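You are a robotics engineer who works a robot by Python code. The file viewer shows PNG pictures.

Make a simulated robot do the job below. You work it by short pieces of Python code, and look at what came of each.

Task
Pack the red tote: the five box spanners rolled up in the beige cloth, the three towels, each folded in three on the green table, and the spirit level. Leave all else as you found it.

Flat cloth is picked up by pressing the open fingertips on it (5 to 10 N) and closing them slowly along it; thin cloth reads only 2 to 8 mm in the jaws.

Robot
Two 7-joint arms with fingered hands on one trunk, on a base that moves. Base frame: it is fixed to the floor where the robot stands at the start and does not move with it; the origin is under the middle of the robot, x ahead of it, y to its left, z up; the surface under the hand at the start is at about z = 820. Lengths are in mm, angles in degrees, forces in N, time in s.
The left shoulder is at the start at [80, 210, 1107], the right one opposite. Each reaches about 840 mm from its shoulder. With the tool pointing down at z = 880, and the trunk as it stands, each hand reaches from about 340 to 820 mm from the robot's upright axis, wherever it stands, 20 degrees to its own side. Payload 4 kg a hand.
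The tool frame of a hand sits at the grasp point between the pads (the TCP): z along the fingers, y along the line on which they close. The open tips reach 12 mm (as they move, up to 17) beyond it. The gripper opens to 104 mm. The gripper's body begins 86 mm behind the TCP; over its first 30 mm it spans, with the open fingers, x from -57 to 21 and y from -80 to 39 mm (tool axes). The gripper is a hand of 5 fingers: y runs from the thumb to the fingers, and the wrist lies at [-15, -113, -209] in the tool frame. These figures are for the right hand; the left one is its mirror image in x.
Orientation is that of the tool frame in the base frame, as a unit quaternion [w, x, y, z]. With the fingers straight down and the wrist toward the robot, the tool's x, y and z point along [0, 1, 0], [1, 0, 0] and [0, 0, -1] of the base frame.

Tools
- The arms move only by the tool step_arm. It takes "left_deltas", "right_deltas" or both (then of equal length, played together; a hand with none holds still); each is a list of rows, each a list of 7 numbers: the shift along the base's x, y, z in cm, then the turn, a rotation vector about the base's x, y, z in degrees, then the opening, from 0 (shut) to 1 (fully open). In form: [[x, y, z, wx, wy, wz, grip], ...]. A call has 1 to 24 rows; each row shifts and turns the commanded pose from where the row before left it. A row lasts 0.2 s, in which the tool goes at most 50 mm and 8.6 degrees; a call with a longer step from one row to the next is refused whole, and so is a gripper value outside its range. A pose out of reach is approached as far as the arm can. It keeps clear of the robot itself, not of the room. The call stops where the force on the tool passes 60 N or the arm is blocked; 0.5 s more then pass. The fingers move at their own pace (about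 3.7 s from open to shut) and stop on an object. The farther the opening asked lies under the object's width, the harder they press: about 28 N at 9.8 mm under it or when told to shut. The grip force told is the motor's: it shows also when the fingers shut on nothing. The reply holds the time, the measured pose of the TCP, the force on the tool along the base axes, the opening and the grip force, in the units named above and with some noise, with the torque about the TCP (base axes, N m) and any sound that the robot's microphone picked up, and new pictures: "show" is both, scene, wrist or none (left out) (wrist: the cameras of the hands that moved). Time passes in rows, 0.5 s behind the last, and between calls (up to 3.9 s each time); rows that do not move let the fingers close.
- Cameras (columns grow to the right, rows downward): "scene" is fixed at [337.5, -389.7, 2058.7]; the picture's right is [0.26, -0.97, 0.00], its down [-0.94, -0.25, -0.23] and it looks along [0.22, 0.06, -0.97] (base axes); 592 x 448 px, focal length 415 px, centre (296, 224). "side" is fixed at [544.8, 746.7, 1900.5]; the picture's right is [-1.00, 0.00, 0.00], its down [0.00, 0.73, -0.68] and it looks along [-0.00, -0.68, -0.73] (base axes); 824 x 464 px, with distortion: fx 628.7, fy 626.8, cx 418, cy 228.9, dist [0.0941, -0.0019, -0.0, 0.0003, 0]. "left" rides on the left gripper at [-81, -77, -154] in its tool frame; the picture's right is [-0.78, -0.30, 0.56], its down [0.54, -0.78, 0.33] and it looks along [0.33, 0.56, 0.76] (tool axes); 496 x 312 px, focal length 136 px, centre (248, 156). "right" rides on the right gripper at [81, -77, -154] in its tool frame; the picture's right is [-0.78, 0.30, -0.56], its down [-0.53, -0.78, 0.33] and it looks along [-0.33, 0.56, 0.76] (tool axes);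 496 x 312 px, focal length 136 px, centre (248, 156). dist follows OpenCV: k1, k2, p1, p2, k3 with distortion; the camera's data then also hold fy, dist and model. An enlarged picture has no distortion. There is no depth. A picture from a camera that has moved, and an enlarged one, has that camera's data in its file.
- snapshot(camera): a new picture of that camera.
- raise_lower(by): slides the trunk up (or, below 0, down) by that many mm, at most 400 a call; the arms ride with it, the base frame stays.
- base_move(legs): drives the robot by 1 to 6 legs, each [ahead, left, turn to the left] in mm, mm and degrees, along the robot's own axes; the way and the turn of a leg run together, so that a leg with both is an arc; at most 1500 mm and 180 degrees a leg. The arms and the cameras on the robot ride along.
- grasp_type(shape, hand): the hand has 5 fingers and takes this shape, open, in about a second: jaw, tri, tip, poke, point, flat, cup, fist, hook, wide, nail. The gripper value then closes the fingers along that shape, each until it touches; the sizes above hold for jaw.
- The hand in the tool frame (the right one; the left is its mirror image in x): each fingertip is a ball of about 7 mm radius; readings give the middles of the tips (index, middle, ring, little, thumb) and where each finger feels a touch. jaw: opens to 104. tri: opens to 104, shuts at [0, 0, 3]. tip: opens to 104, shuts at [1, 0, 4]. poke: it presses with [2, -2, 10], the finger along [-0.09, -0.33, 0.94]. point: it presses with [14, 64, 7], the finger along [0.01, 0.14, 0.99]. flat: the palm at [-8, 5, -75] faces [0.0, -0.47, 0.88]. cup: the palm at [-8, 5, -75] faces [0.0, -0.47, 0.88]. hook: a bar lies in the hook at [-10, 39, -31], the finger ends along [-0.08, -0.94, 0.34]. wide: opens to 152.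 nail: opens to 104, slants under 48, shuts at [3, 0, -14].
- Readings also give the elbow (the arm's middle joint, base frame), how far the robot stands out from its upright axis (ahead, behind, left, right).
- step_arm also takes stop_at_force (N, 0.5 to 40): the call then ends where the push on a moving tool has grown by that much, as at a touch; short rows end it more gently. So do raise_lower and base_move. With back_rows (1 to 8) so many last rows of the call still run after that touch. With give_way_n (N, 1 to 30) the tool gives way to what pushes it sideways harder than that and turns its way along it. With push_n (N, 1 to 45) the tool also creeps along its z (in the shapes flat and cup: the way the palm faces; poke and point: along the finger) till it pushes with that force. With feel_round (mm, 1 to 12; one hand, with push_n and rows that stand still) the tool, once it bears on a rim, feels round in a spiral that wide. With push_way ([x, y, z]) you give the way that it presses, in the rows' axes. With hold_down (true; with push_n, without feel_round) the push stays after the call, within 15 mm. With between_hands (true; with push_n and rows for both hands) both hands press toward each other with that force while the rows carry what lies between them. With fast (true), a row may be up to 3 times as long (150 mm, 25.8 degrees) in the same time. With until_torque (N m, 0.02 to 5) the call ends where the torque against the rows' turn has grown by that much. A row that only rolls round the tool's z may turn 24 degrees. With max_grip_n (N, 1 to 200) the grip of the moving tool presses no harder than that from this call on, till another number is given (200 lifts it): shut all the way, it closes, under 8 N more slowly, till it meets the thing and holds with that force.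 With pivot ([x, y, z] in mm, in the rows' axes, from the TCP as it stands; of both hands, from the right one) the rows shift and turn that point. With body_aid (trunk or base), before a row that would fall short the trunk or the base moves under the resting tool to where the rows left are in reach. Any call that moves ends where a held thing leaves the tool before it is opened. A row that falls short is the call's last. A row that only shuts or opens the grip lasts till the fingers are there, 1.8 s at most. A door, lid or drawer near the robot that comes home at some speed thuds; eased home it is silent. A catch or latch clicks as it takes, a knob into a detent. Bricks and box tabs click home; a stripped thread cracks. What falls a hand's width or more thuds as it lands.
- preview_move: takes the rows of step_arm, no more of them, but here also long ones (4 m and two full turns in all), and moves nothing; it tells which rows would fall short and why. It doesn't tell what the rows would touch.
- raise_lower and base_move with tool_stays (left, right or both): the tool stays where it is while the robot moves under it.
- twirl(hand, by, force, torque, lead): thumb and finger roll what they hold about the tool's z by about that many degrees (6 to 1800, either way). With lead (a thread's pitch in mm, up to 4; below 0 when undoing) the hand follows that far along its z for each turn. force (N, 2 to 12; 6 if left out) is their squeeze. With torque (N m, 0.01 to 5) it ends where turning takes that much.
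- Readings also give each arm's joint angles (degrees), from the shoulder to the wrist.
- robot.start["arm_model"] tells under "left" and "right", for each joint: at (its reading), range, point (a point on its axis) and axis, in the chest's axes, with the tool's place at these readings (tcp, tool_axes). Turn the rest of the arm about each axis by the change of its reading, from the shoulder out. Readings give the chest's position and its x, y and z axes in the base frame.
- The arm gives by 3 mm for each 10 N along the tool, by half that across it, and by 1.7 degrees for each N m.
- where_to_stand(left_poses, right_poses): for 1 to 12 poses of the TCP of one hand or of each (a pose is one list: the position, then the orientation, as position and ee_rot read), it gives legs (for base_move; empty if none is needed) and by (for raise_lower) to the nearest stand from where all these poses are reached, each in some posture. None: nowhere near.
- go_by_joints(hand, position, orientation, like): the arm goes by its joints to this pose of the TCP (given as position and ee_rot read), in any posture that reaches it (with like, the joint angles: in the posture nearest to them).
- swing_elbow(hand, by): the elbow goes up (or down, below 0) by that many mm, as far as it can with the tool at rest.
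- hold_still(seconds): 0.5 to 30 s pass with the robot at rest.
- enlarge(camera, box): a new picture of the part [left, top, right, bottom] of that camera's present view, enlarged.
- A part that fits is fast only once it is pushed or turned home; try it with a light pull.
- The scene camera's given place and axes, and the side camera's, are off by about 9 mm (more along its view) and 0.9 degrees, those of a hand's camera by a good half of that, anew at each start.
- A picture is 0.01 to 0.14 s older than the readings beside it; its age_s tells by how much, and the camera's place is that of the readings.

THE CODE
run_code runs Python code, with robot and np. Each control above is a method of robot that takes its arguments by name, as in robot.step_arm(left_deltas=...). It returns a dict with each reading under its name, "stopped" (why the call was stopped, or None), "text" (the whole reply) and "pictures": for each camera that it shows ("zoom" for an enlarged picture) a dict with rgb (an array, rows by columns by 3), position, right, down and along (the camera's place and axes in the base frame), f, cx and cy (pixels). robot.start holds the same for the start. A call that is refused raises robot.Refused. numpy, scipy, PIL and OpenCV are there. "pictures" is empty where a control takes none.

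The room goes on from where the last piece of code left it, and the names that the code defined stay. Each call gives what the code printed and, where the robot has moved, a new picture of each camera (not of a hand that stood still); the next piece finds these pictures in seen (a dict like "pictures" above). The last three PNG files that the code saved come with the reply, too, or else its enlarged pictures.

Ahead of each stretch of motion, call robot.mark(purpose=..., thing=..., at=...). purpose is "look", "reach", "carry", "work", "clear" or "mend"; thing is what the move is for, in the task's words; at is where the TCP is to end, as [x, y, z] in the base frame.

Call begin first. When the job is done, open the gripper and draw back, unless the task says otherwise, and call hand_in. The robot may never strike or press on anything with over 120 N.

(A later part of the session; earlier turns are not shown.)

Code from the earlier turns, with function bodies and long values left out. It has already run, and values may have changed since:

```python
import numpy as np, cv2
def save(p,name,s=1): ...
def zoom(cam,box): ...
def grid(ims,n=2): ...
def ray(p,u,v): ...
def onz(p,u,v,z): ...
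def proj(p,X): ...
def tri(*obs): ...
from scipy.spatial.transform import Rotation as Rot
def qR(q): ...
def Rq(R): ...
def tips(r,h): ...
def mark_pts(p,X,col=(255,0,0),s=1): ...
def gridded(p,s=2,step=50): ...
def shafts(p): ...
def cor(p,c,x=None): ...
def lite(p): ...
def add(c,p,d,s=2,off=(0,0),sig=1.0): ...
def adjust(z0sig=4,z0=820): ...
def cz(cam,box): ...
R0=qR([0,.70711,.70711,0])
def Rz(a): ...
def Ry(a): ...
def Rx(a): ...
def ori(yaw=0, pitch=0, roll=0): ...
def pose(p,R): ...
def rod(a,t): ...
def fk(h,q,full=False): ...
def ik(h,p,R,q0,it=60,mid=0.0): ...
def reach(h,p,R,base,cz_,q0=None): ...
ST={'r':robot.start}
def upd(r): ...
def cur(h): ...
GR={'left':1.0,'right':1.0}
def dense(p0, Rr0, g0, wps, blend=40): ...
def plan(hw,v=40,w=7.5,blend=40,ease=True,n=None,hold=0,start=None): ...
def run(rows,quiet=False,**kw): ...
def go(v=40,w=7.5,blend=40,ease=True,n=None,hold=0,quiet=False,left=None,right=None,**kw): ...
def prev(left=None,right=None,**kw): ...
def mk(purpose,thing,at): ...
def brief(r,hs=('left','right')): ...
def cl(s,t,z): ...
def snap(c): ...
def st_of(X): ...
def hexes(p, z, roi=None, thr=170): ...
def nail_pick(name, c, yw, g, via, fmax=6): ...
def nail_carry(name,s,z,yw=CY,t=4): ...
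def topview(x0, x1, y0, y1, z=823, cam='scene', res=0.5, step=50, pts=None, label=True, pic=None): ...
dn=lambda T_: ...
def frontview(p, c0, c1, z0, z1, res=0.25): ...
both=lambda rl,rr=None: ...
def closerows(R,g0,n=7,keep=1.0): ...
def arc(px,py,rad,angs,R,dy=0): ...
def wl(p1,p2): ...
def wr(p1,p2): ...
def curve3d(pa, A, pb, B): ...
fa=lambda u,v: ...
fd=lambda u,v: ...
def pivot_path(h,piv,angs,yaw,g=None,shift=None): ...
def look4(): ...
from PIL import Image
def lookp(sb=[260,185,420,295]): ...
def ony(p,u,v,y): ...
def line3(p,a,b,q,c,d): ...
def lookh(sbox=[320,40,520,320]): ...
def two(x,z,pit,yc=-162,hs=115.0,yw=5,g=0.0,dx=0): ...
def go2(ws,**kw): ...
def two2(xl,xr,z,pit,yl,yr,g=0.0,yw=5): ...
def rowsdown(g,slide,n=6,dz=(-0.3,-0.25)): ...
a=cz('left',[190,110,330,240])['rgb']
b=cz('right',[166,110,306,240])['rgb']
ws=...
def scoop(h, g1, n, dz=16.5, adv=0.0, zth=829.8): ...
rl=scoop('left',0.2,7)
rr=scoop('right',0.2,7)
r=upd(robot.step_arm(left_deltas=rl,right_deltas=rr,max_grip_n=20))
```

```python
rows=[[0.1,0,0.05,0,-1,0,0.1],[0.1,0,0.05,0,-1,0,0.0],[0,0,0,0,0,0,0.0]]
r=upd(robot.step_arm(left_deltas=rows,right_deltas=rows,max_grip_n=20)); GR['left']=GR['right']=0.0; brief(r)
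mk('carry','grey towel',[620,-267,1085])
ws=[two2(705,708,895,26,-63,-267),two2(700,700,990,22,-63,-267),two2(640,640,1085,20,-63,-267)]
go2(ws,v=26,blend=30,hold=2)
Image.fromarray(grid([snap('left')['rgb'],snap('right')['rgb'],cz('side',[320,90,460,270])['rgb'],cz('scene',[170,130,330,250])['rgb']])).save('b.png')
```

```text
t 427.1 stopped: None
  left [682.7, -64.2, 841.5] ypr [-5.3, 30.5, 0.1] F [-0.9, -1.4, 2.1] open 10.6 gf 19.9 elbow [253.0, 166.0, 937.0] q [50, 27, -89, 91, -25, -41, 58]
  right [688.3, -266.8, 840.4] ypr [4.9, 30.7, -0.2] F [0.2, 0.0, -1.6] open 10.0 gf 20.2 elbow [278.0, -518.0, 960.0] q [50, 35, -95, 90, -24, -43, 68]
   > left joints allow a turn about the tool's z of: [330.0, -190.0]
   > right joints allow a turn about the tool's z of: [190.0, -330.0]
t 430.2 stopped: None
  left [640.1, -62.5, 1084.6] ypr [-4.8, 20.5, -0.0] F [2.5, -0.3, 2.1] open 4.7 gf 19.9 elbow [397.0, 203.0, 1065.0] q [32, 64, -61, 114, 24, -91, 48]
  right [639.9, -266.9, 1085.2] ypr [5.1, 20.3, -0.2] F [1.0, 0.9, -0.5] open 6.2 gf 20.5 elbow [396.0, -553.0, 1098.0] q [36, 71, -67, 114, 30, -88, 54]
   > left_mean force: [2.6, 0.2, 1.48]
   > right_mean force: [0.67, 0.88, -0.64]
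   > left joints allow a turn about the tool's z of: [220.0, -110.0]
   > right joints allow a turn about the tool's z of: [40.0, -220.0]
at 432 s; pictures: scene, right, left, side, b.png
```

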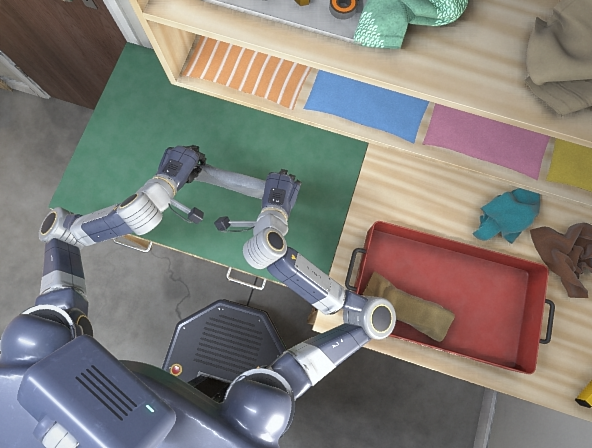

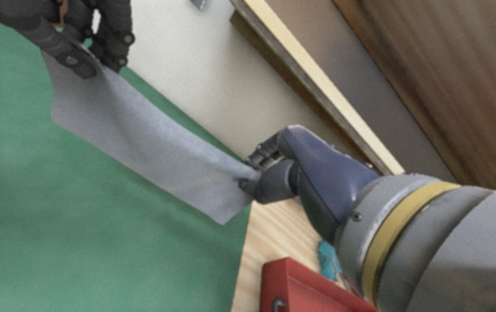

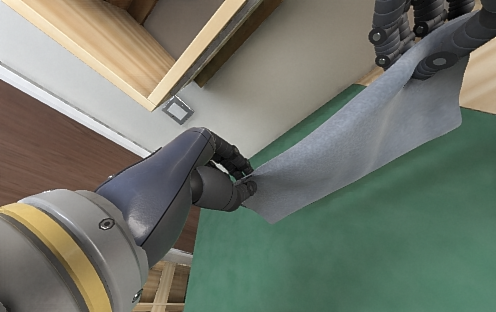

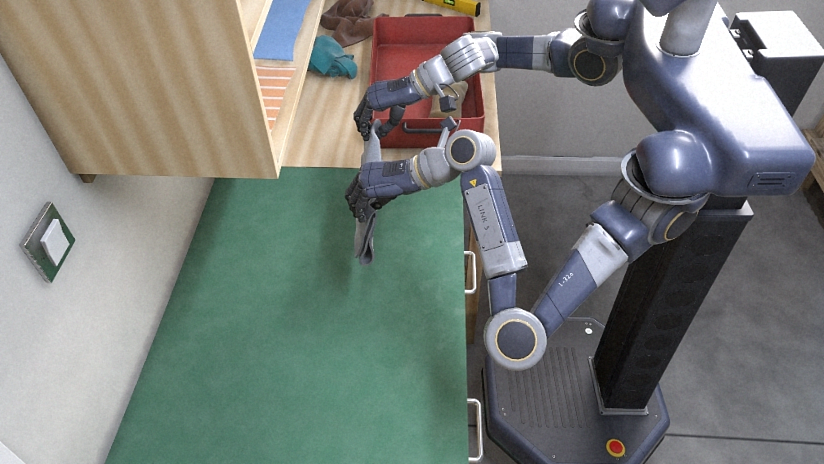

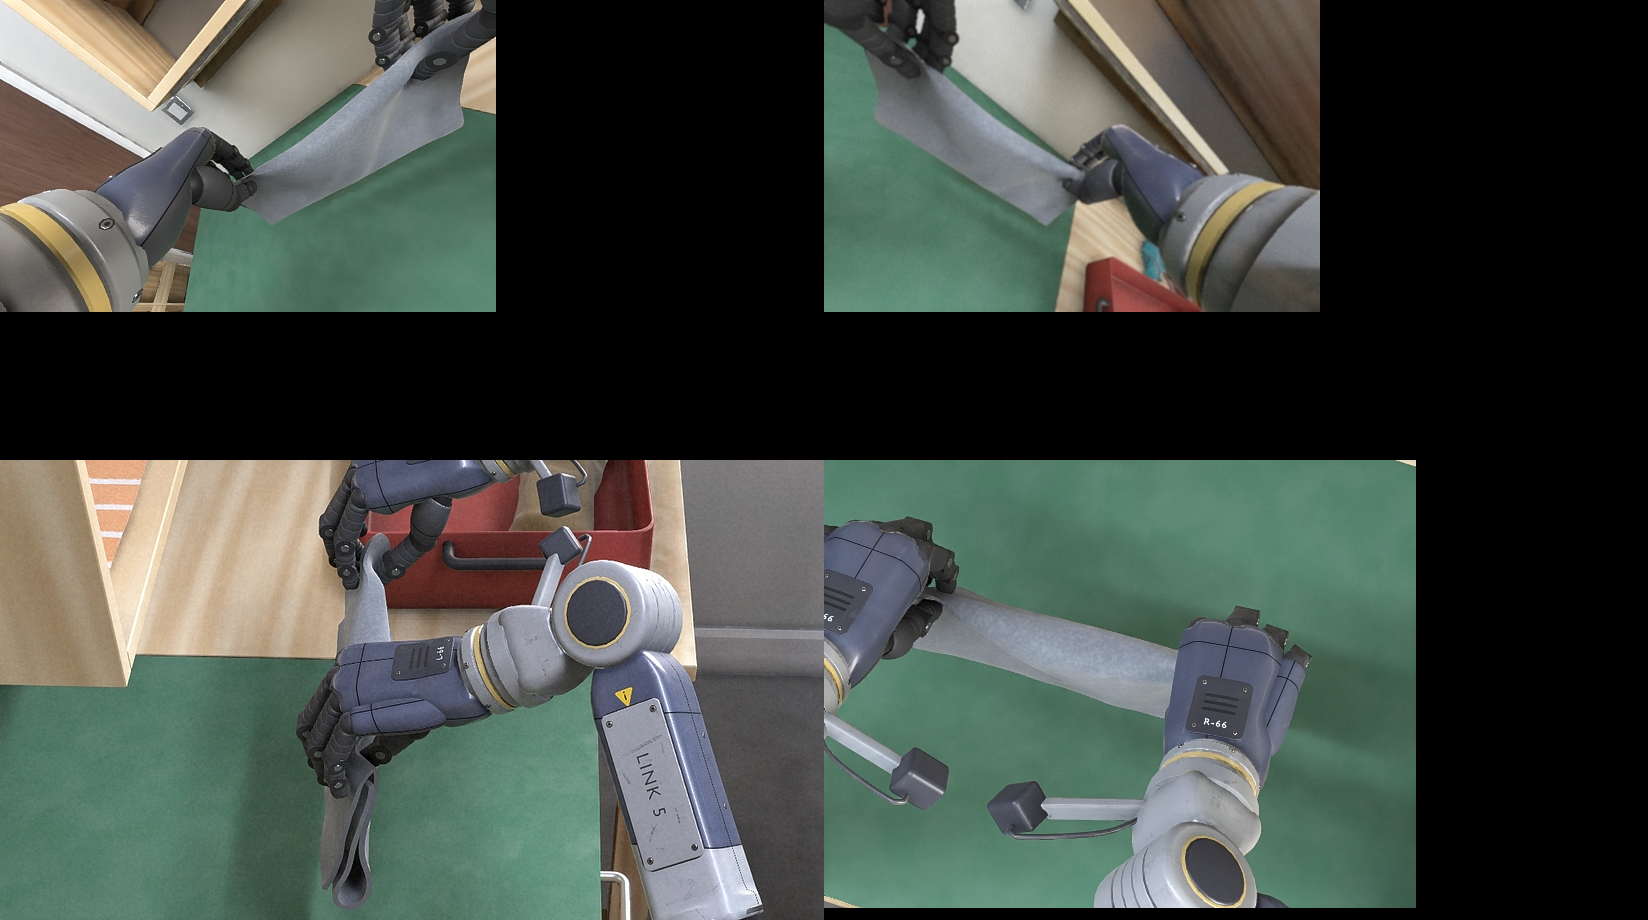

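```python
a=cz('side',[340,210,400,275])['rgb']
mk('carry','grey towel',[575,-832,850])
r=upd(robot.base_move(legs=[[-48,-110,0],[0,-455,0]])); brief(r); print([l for l in r['text'].split('\n') if l.startswith('robot x')])
Image.fromarray(grid([a,snap('left')['rgb'],snap('right')['rgb']])).save('b.png')
Image.fromarray(topview(360,700,-1060,-500,z=930,res=0.6)).save('a.png')
```

```text
t 435.3 stopped: None
  left [590.9, -619.3, 1084.4] ypr [-5.2, 20.1, 0.0] F [-0.1, 1.5, 0.4] open 4.7 gf 19.9 elbow [350.0, -354.0, 1066.0] q [32, 64, -61, 114, 24, -92, 48]
  right [589.8, -823.6, 1085.0] ypr [4.7, 20.1, 0.2] F [-0.8, 0.4, 0.0] open 6.2 gf 20.3 elbow [343.0, -1110.0, 1097.0] q [36, 71, -67, 114, 30, -88, 54]
['robot x, y, heading: [48.8, -718.3, -0.4]']
at 436 s; pictures: scene, right, left, side, b.png, a.png
```

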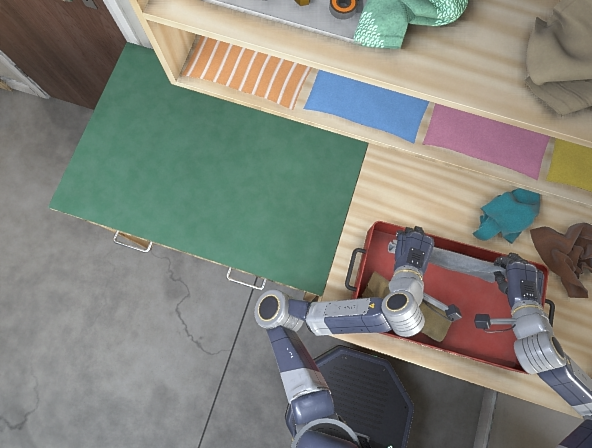

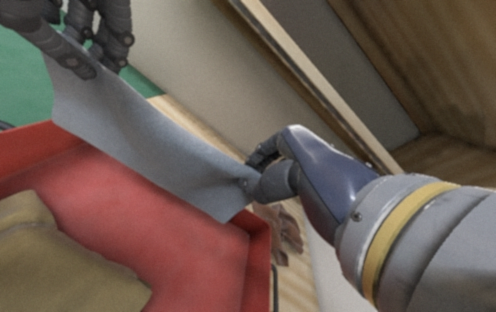

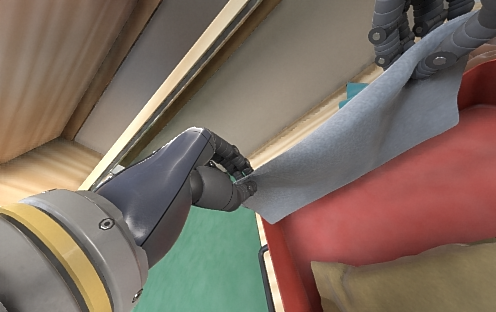

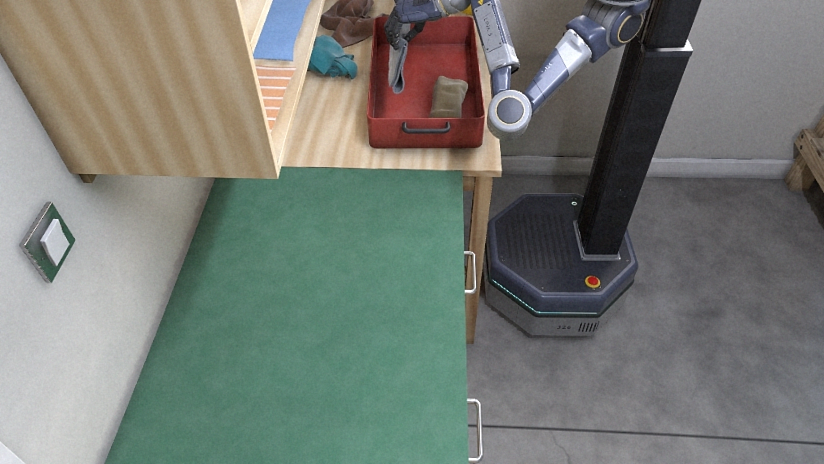

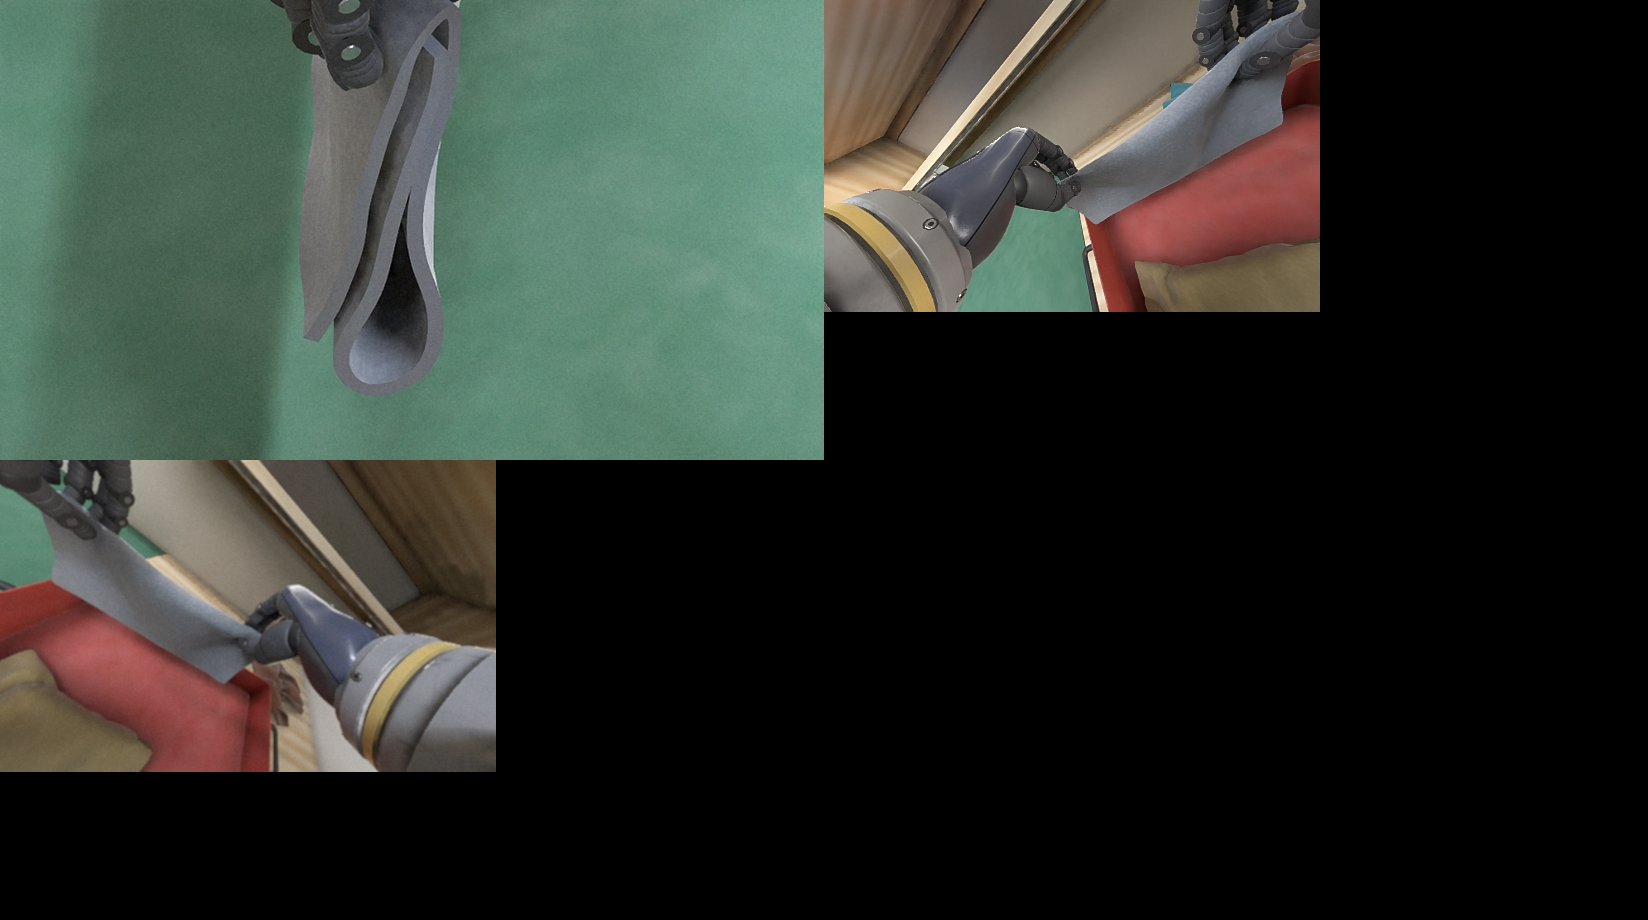

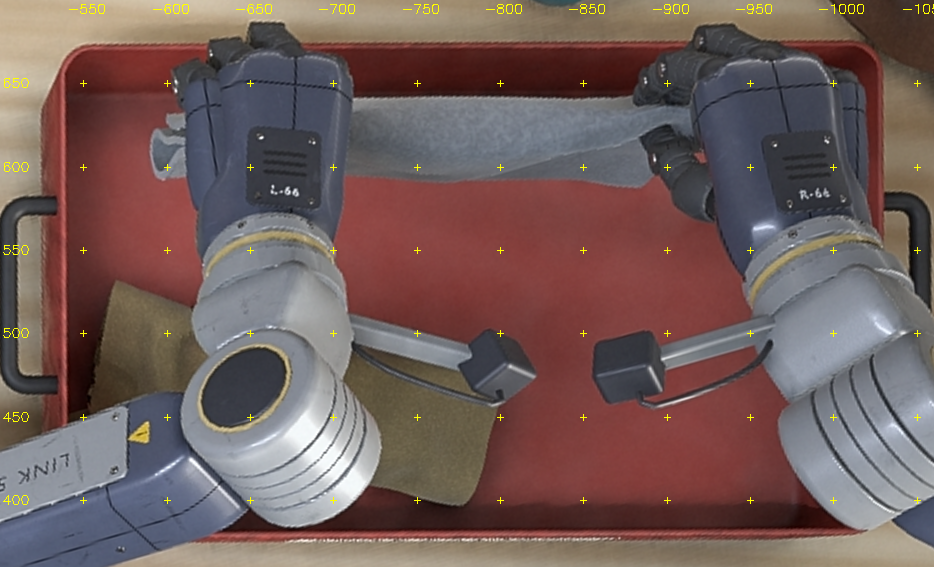

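```python
yl,yr=-641,-845
ws=[two2(650,650,1010,20,yl,yr),two2(654,654,948,20,yl,yr),two2(628,628,915,19,yl,yr),two2(560,560,855,17,yl,yr)]
go2(ws,pv=True)
mk('carry','grey towel',[560,yr,855])
go2(ws,v=22,blend=18,hold=1,stop_at_force=20) if False else go2(ws,v=22,blend=18,hold=1)
Image.fromarray(grid([snap('left')['rgb'],snap('right')['rgb'],cz('side',[360,10,490,150])['rgb']])).save('b.png')
Image.fromarray(topview(360,700,-1060,-500,z=840,res=0.6)).save('a.png')
```

```text
9 rows: every row is in reach
left fingertips at the last pose, as now bent (base frame): [[570.0, -650.0, 854.0], [571.0, -633.0, 854.0], [566.0, -615.0, 856.0], [566.0, -600.0, 868.0], [553.0, -643.0, 851.0]]
right fingertips at the last pose, as now bent (base frame): [[571.0, -840.0, 854.0], [572.0, -856.0, 854.0], [568.0, -874.0, 856.0], [567.0, -888.0, 869.0], [552.0, -846.0, 851.0]]
t 439.1 stopped: None
  left [559.8, -643.7, 855.0] ypr [-4.8, 17.3, -0.0] F [0.0, -0.5, 1.9] open 4.6 gf 20.1 elbow [221.0, -375.0, 951.0] q [49, 32, -94, 105, -10, -65, 54]
  right [559.3, -846.7, 854.7] ypr [5.1, 17.0, 0.1] F [1.0, 0.3, -0.2] open 6.2 gf 19.6 elbow [200.0, -1106.0, 973.0] q [62, 39, -102, 108, -2, -58, 53]
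   > left joints allow a turn about the tool's z of: [60.0, -80.0]
   > right joints allow a turn about the tool's z of: [90.0, -70.0]
at 439 s; pictures: scene, right, left, side, b.png, a.png
```

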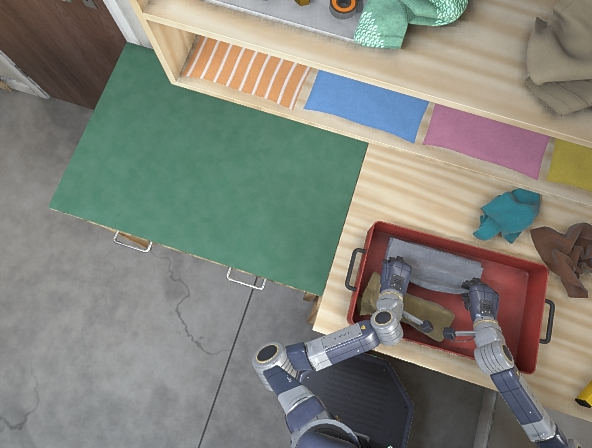

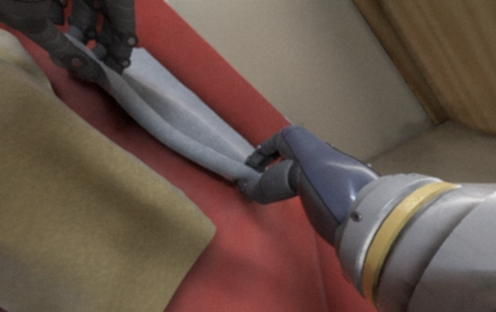

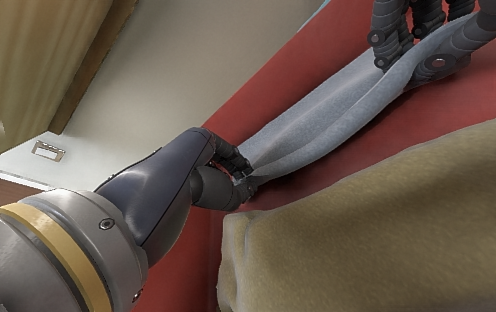

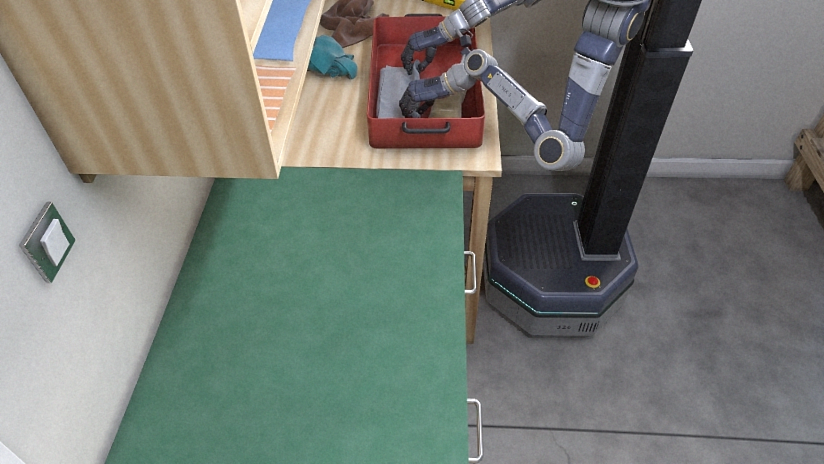

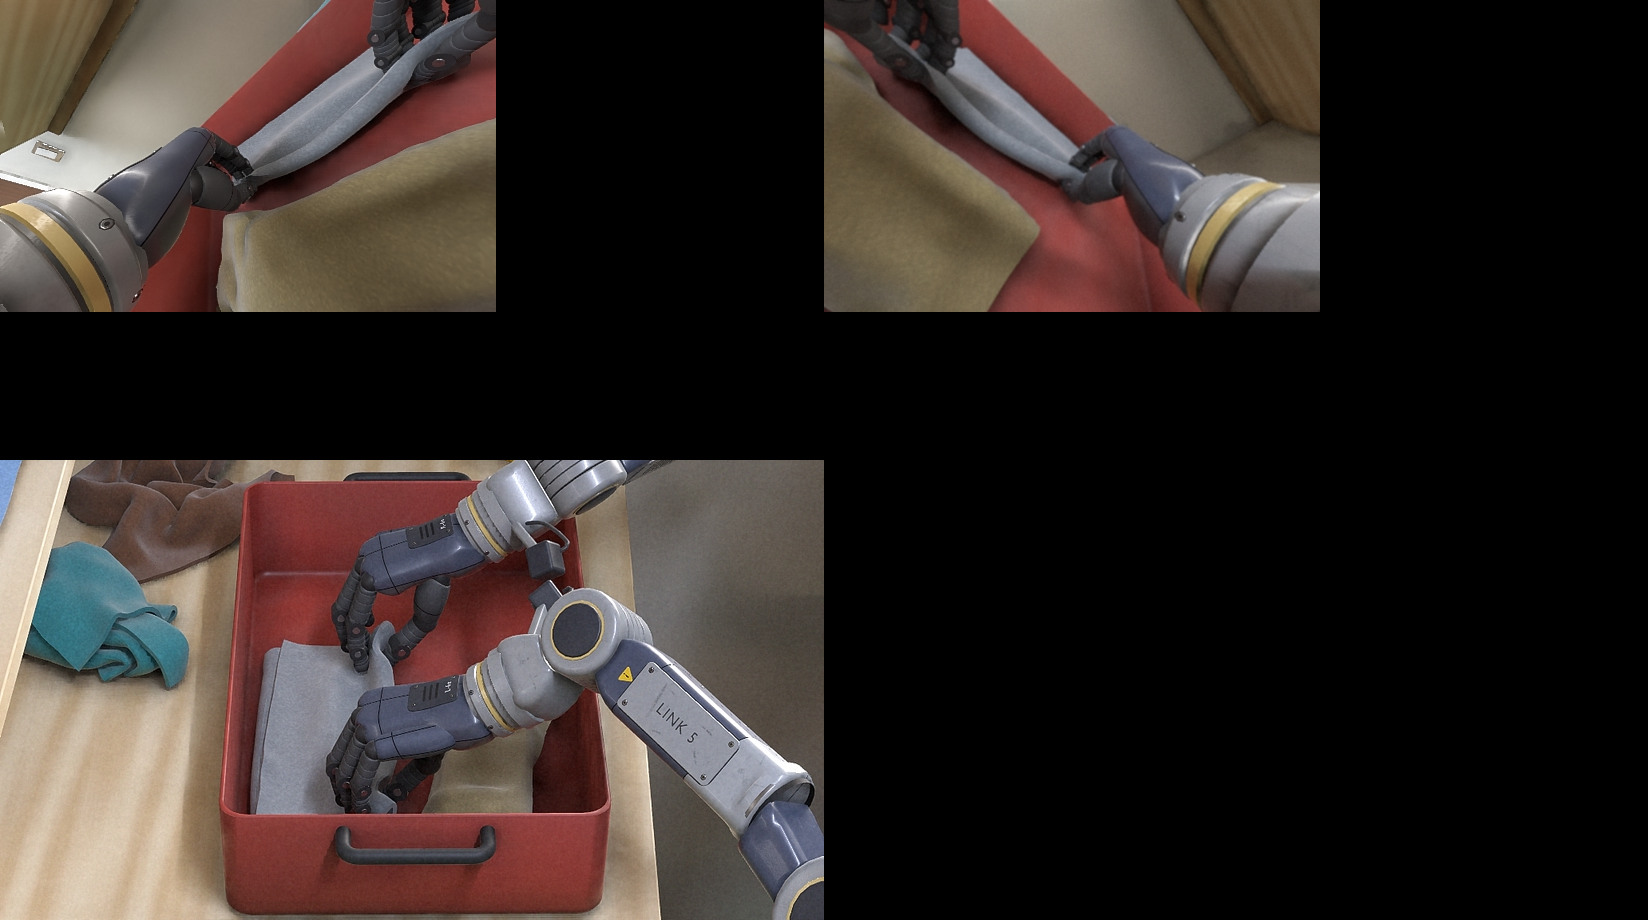

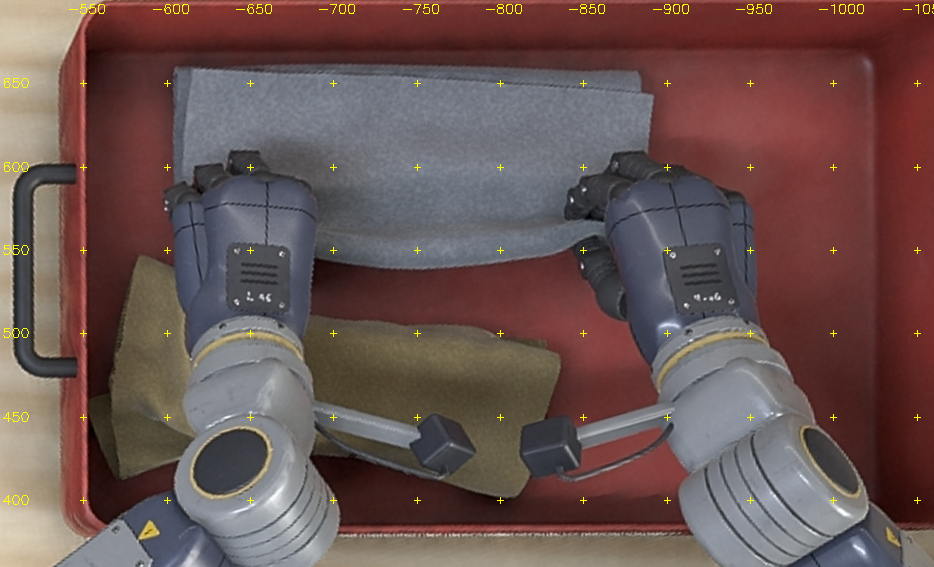

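```python
mk('clear','grey towel',[545,yr,975])
rows=[[-0.2,0,0.05,0,0,0,0.2],[-0.4,0,0.2,0,0.5,0,0.3],[-0.5,0,0.4,0,1,0,0.36],[-0.5,0,0.6,0,1,0,0.4]]
r=upd(robot.step_arm(left_deltas=rows,right_deltas=rows)); GR['left']=GR['right']=0.4
go2([two2(540,540,895,13,yl,yr,0.42),two2(555,555,985,14,yl+5,yr-3,0.45)],v=26,blend=20)
Image.fromarray(topview(360,700,-1060,-500,z=840,res=0.6)).save('a.png')
T1=cz('scene',[465,178,555,250]); T2=cz('side',[295,28,372,85])
Image.fromarray(gridded(T1,2)).save('b.png'); Image.fromarray(gridded(T2,2)).save('c.png')
```

```text
t 442.6 stopped: None
  left [556.0, -635.9, 984.5] ypr [-4.8, 13.7, -0.1] F [-1.4, -1.6, -2.1] open 44.5 gf 0.1 elbow [303.0, -371.0, 999.0] q [34, 48, -71, 116, 13, -89, 48]
  right [555.3, -848.2, 984.6] ypr [4.7, 14.2, 0.1] F [1.0, 0.8, 0.0] open 45.5 gf 0.0 elbow [277.0, -1117.0, 1023.0] q [47, 54, -78, 118, 20, -82, 49]
   > left joints allow a turn about the tool's z of: [230.0, -40.0]
   > right joints allow a turn about the tool's z of: [40.0, -220.0]
at 443 s; pictures: scene, right, left, side, a.png, b.png, c.png
```

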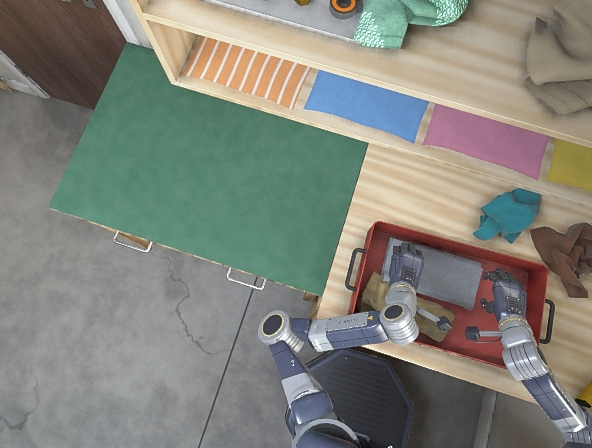

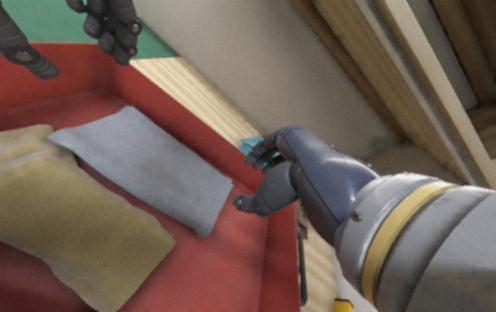

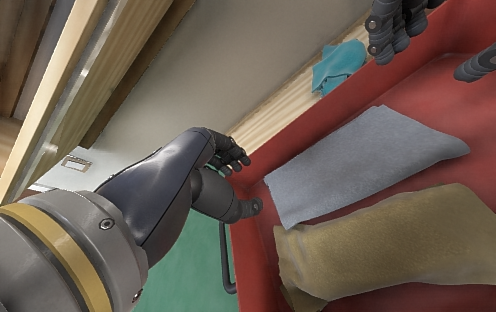

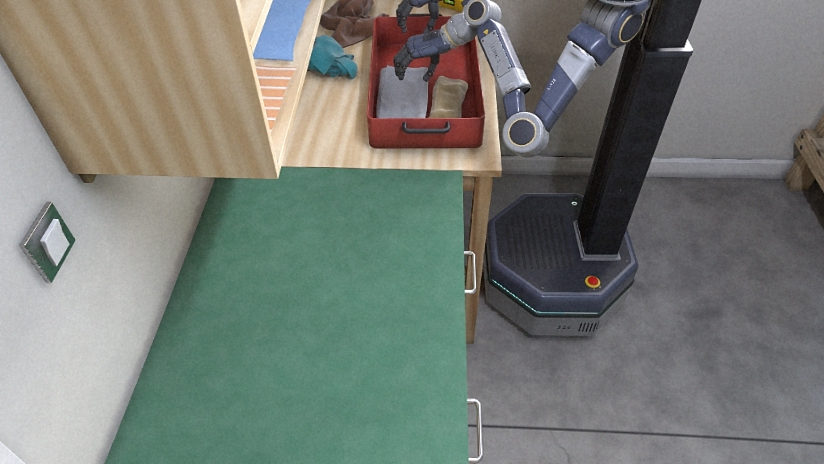

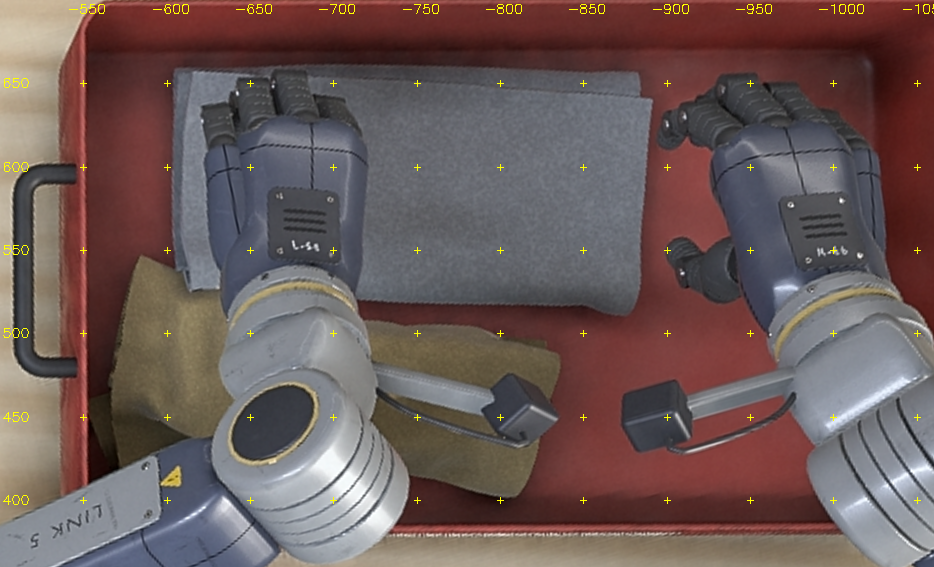

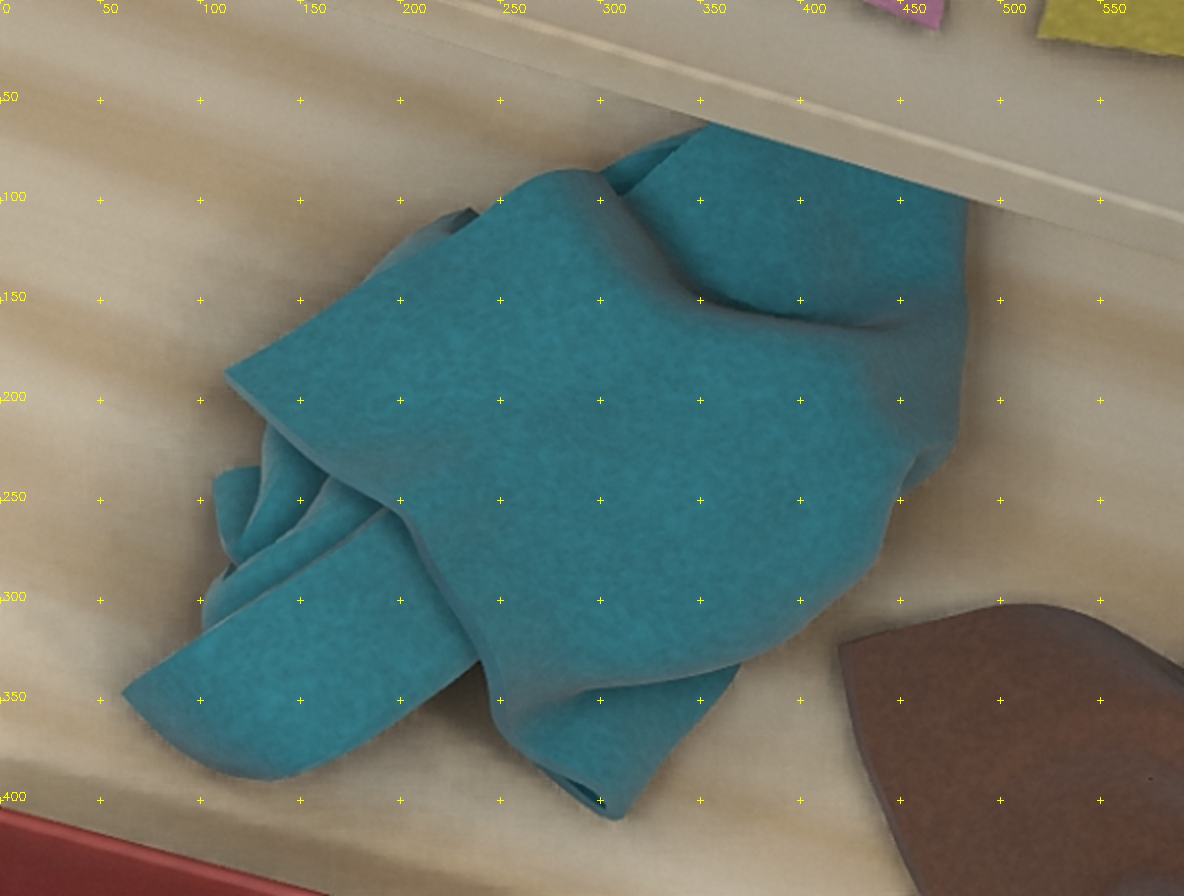

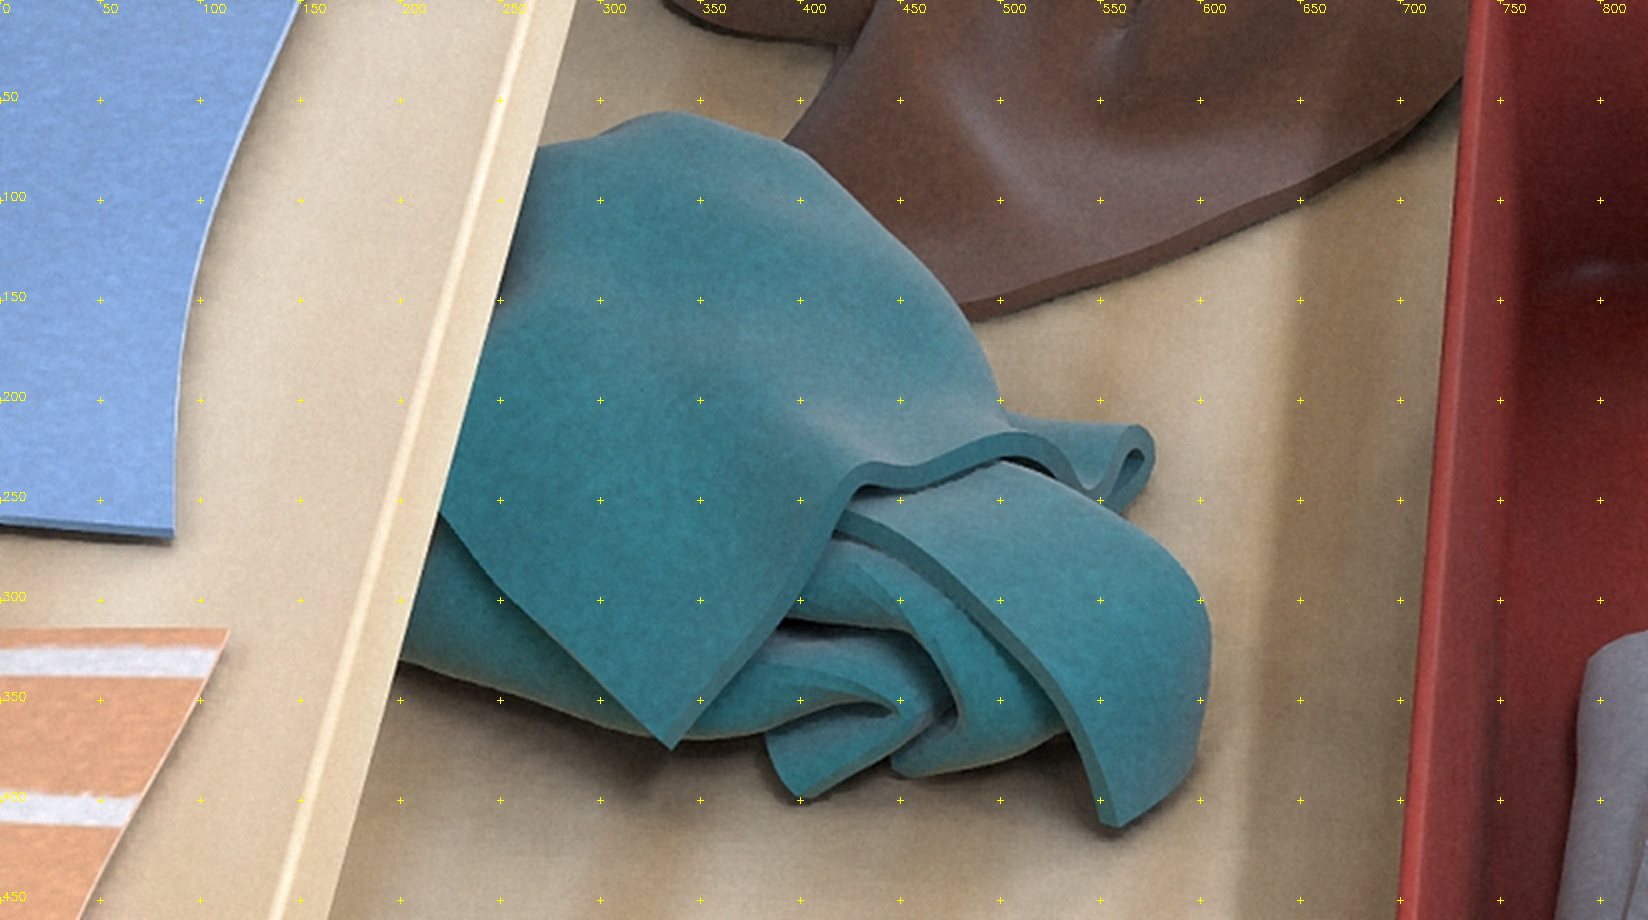

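```python
from PIL import Image
S=snap('scene'); D=snap('side')
Image.fromarray(S['rgb']).resize((1184,896),Image.LANCZOS).save('a.png')
Image.fromarray(D['rgb']).resize((1648,928),Image.LANCZOS).save('b.png')
print(S['position'],D['position'])
```

```text
[ 338.87058977 -389.88612862 2058.29994846] [ 547.99548754  740.31032508 1902.75181687]
at 443 s; pictures: a.png, b.png
```

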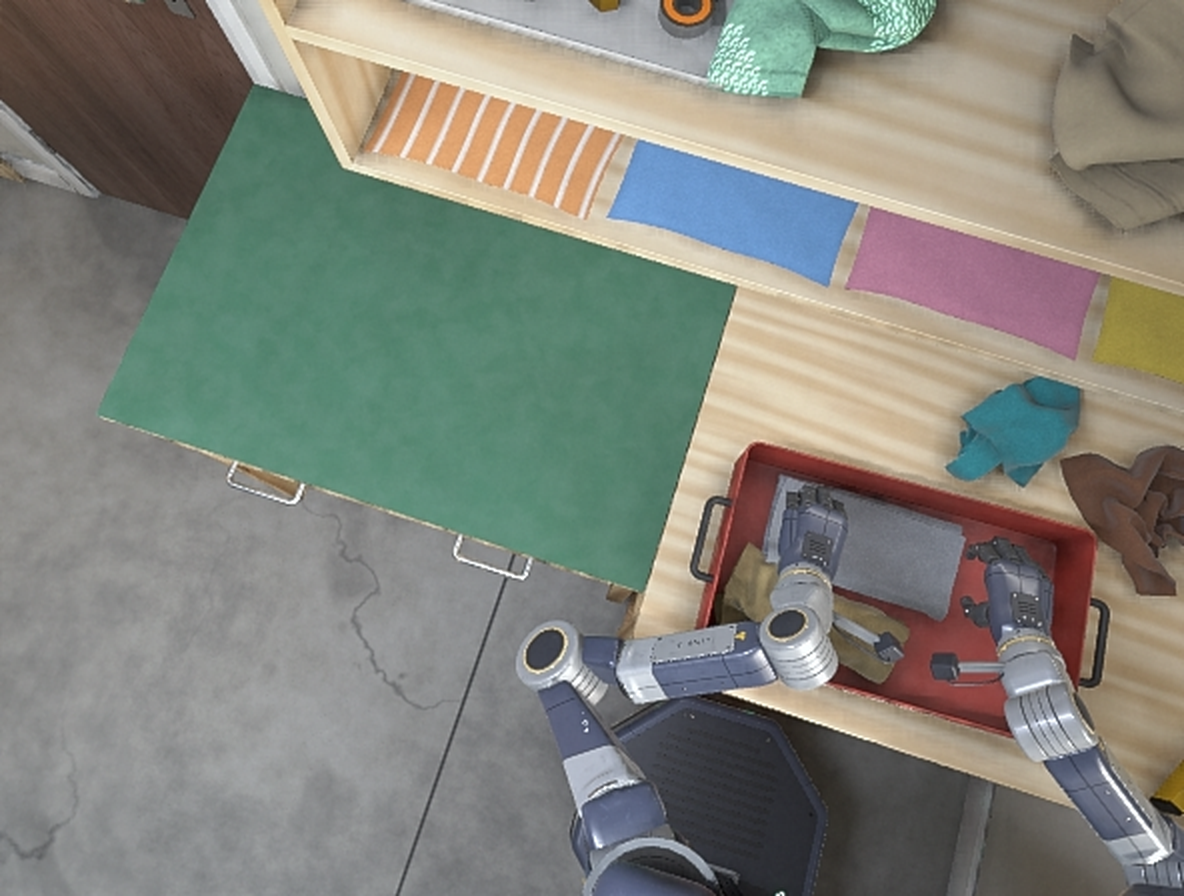

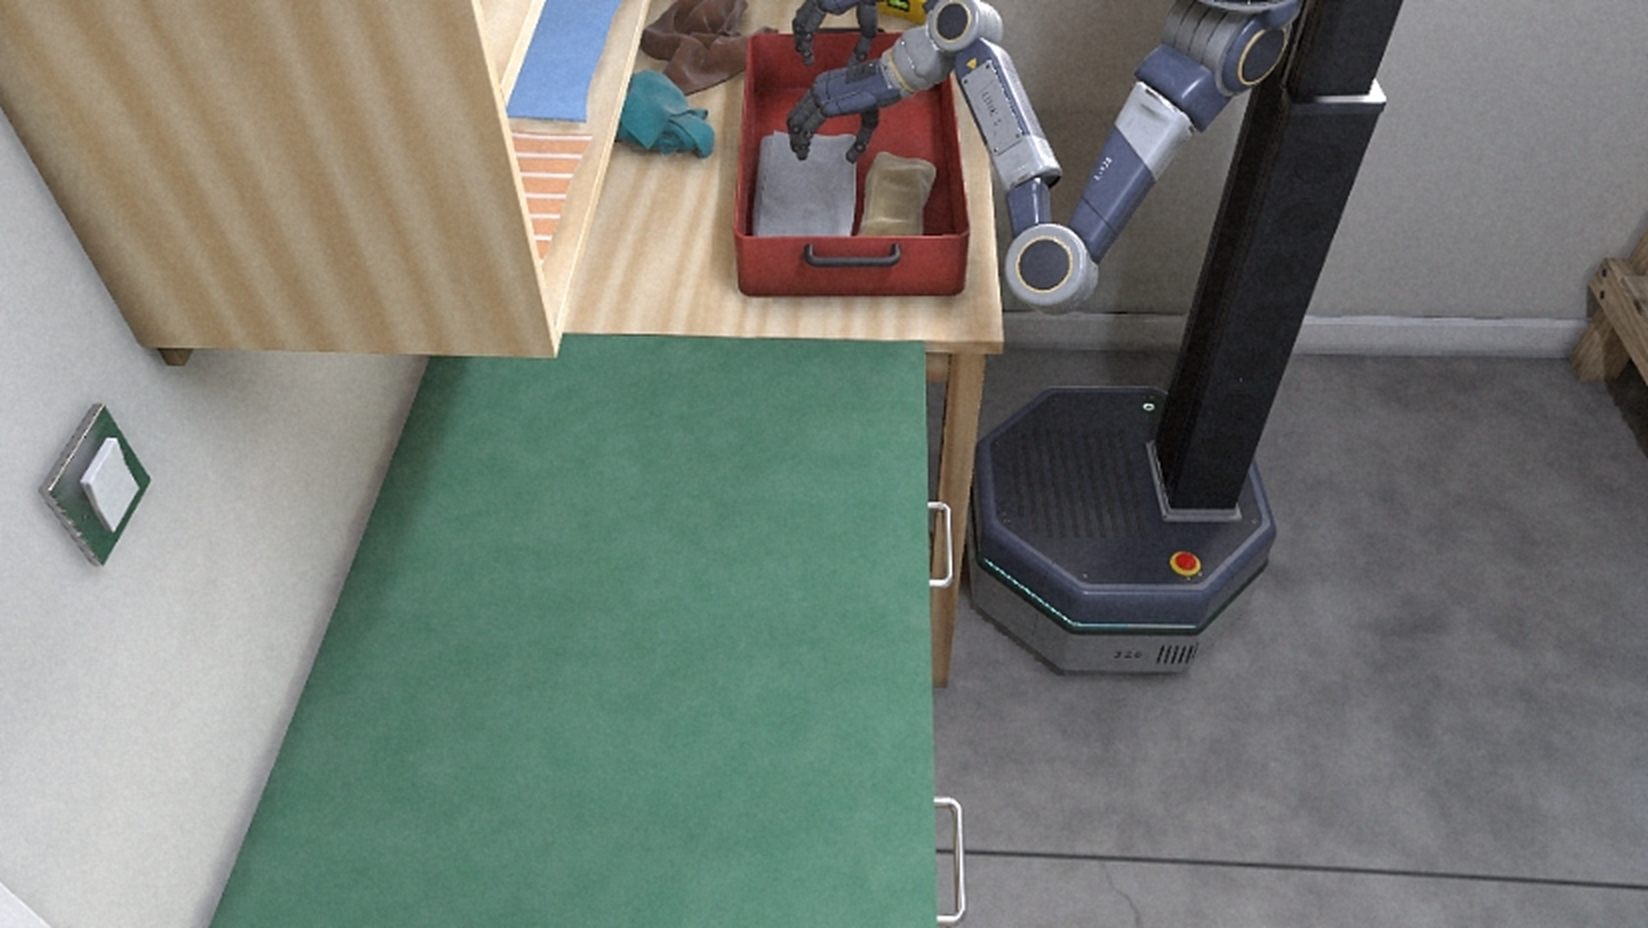

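```python
T1=cz('scene',[460,175,560,255]); T2=cz('side',[300,25,370,85])
print(T1['rgb'].shape,T2['rgb'].shape)
Image.fromarray(gridded(T1,2,50)).save('a.png'); Image.fromarray(gridded(T2,2,50)).save('b.png')
HL=snap('left'); HR=snap('right')
Image.fromarray(grid([gridded(HL,2),gridded(HR,2)],1)).save('c.png')
```

```text
(448, 592, 3) (460, 824, 3)
at 443 s; pictures: a.png, b.png, c.png
```

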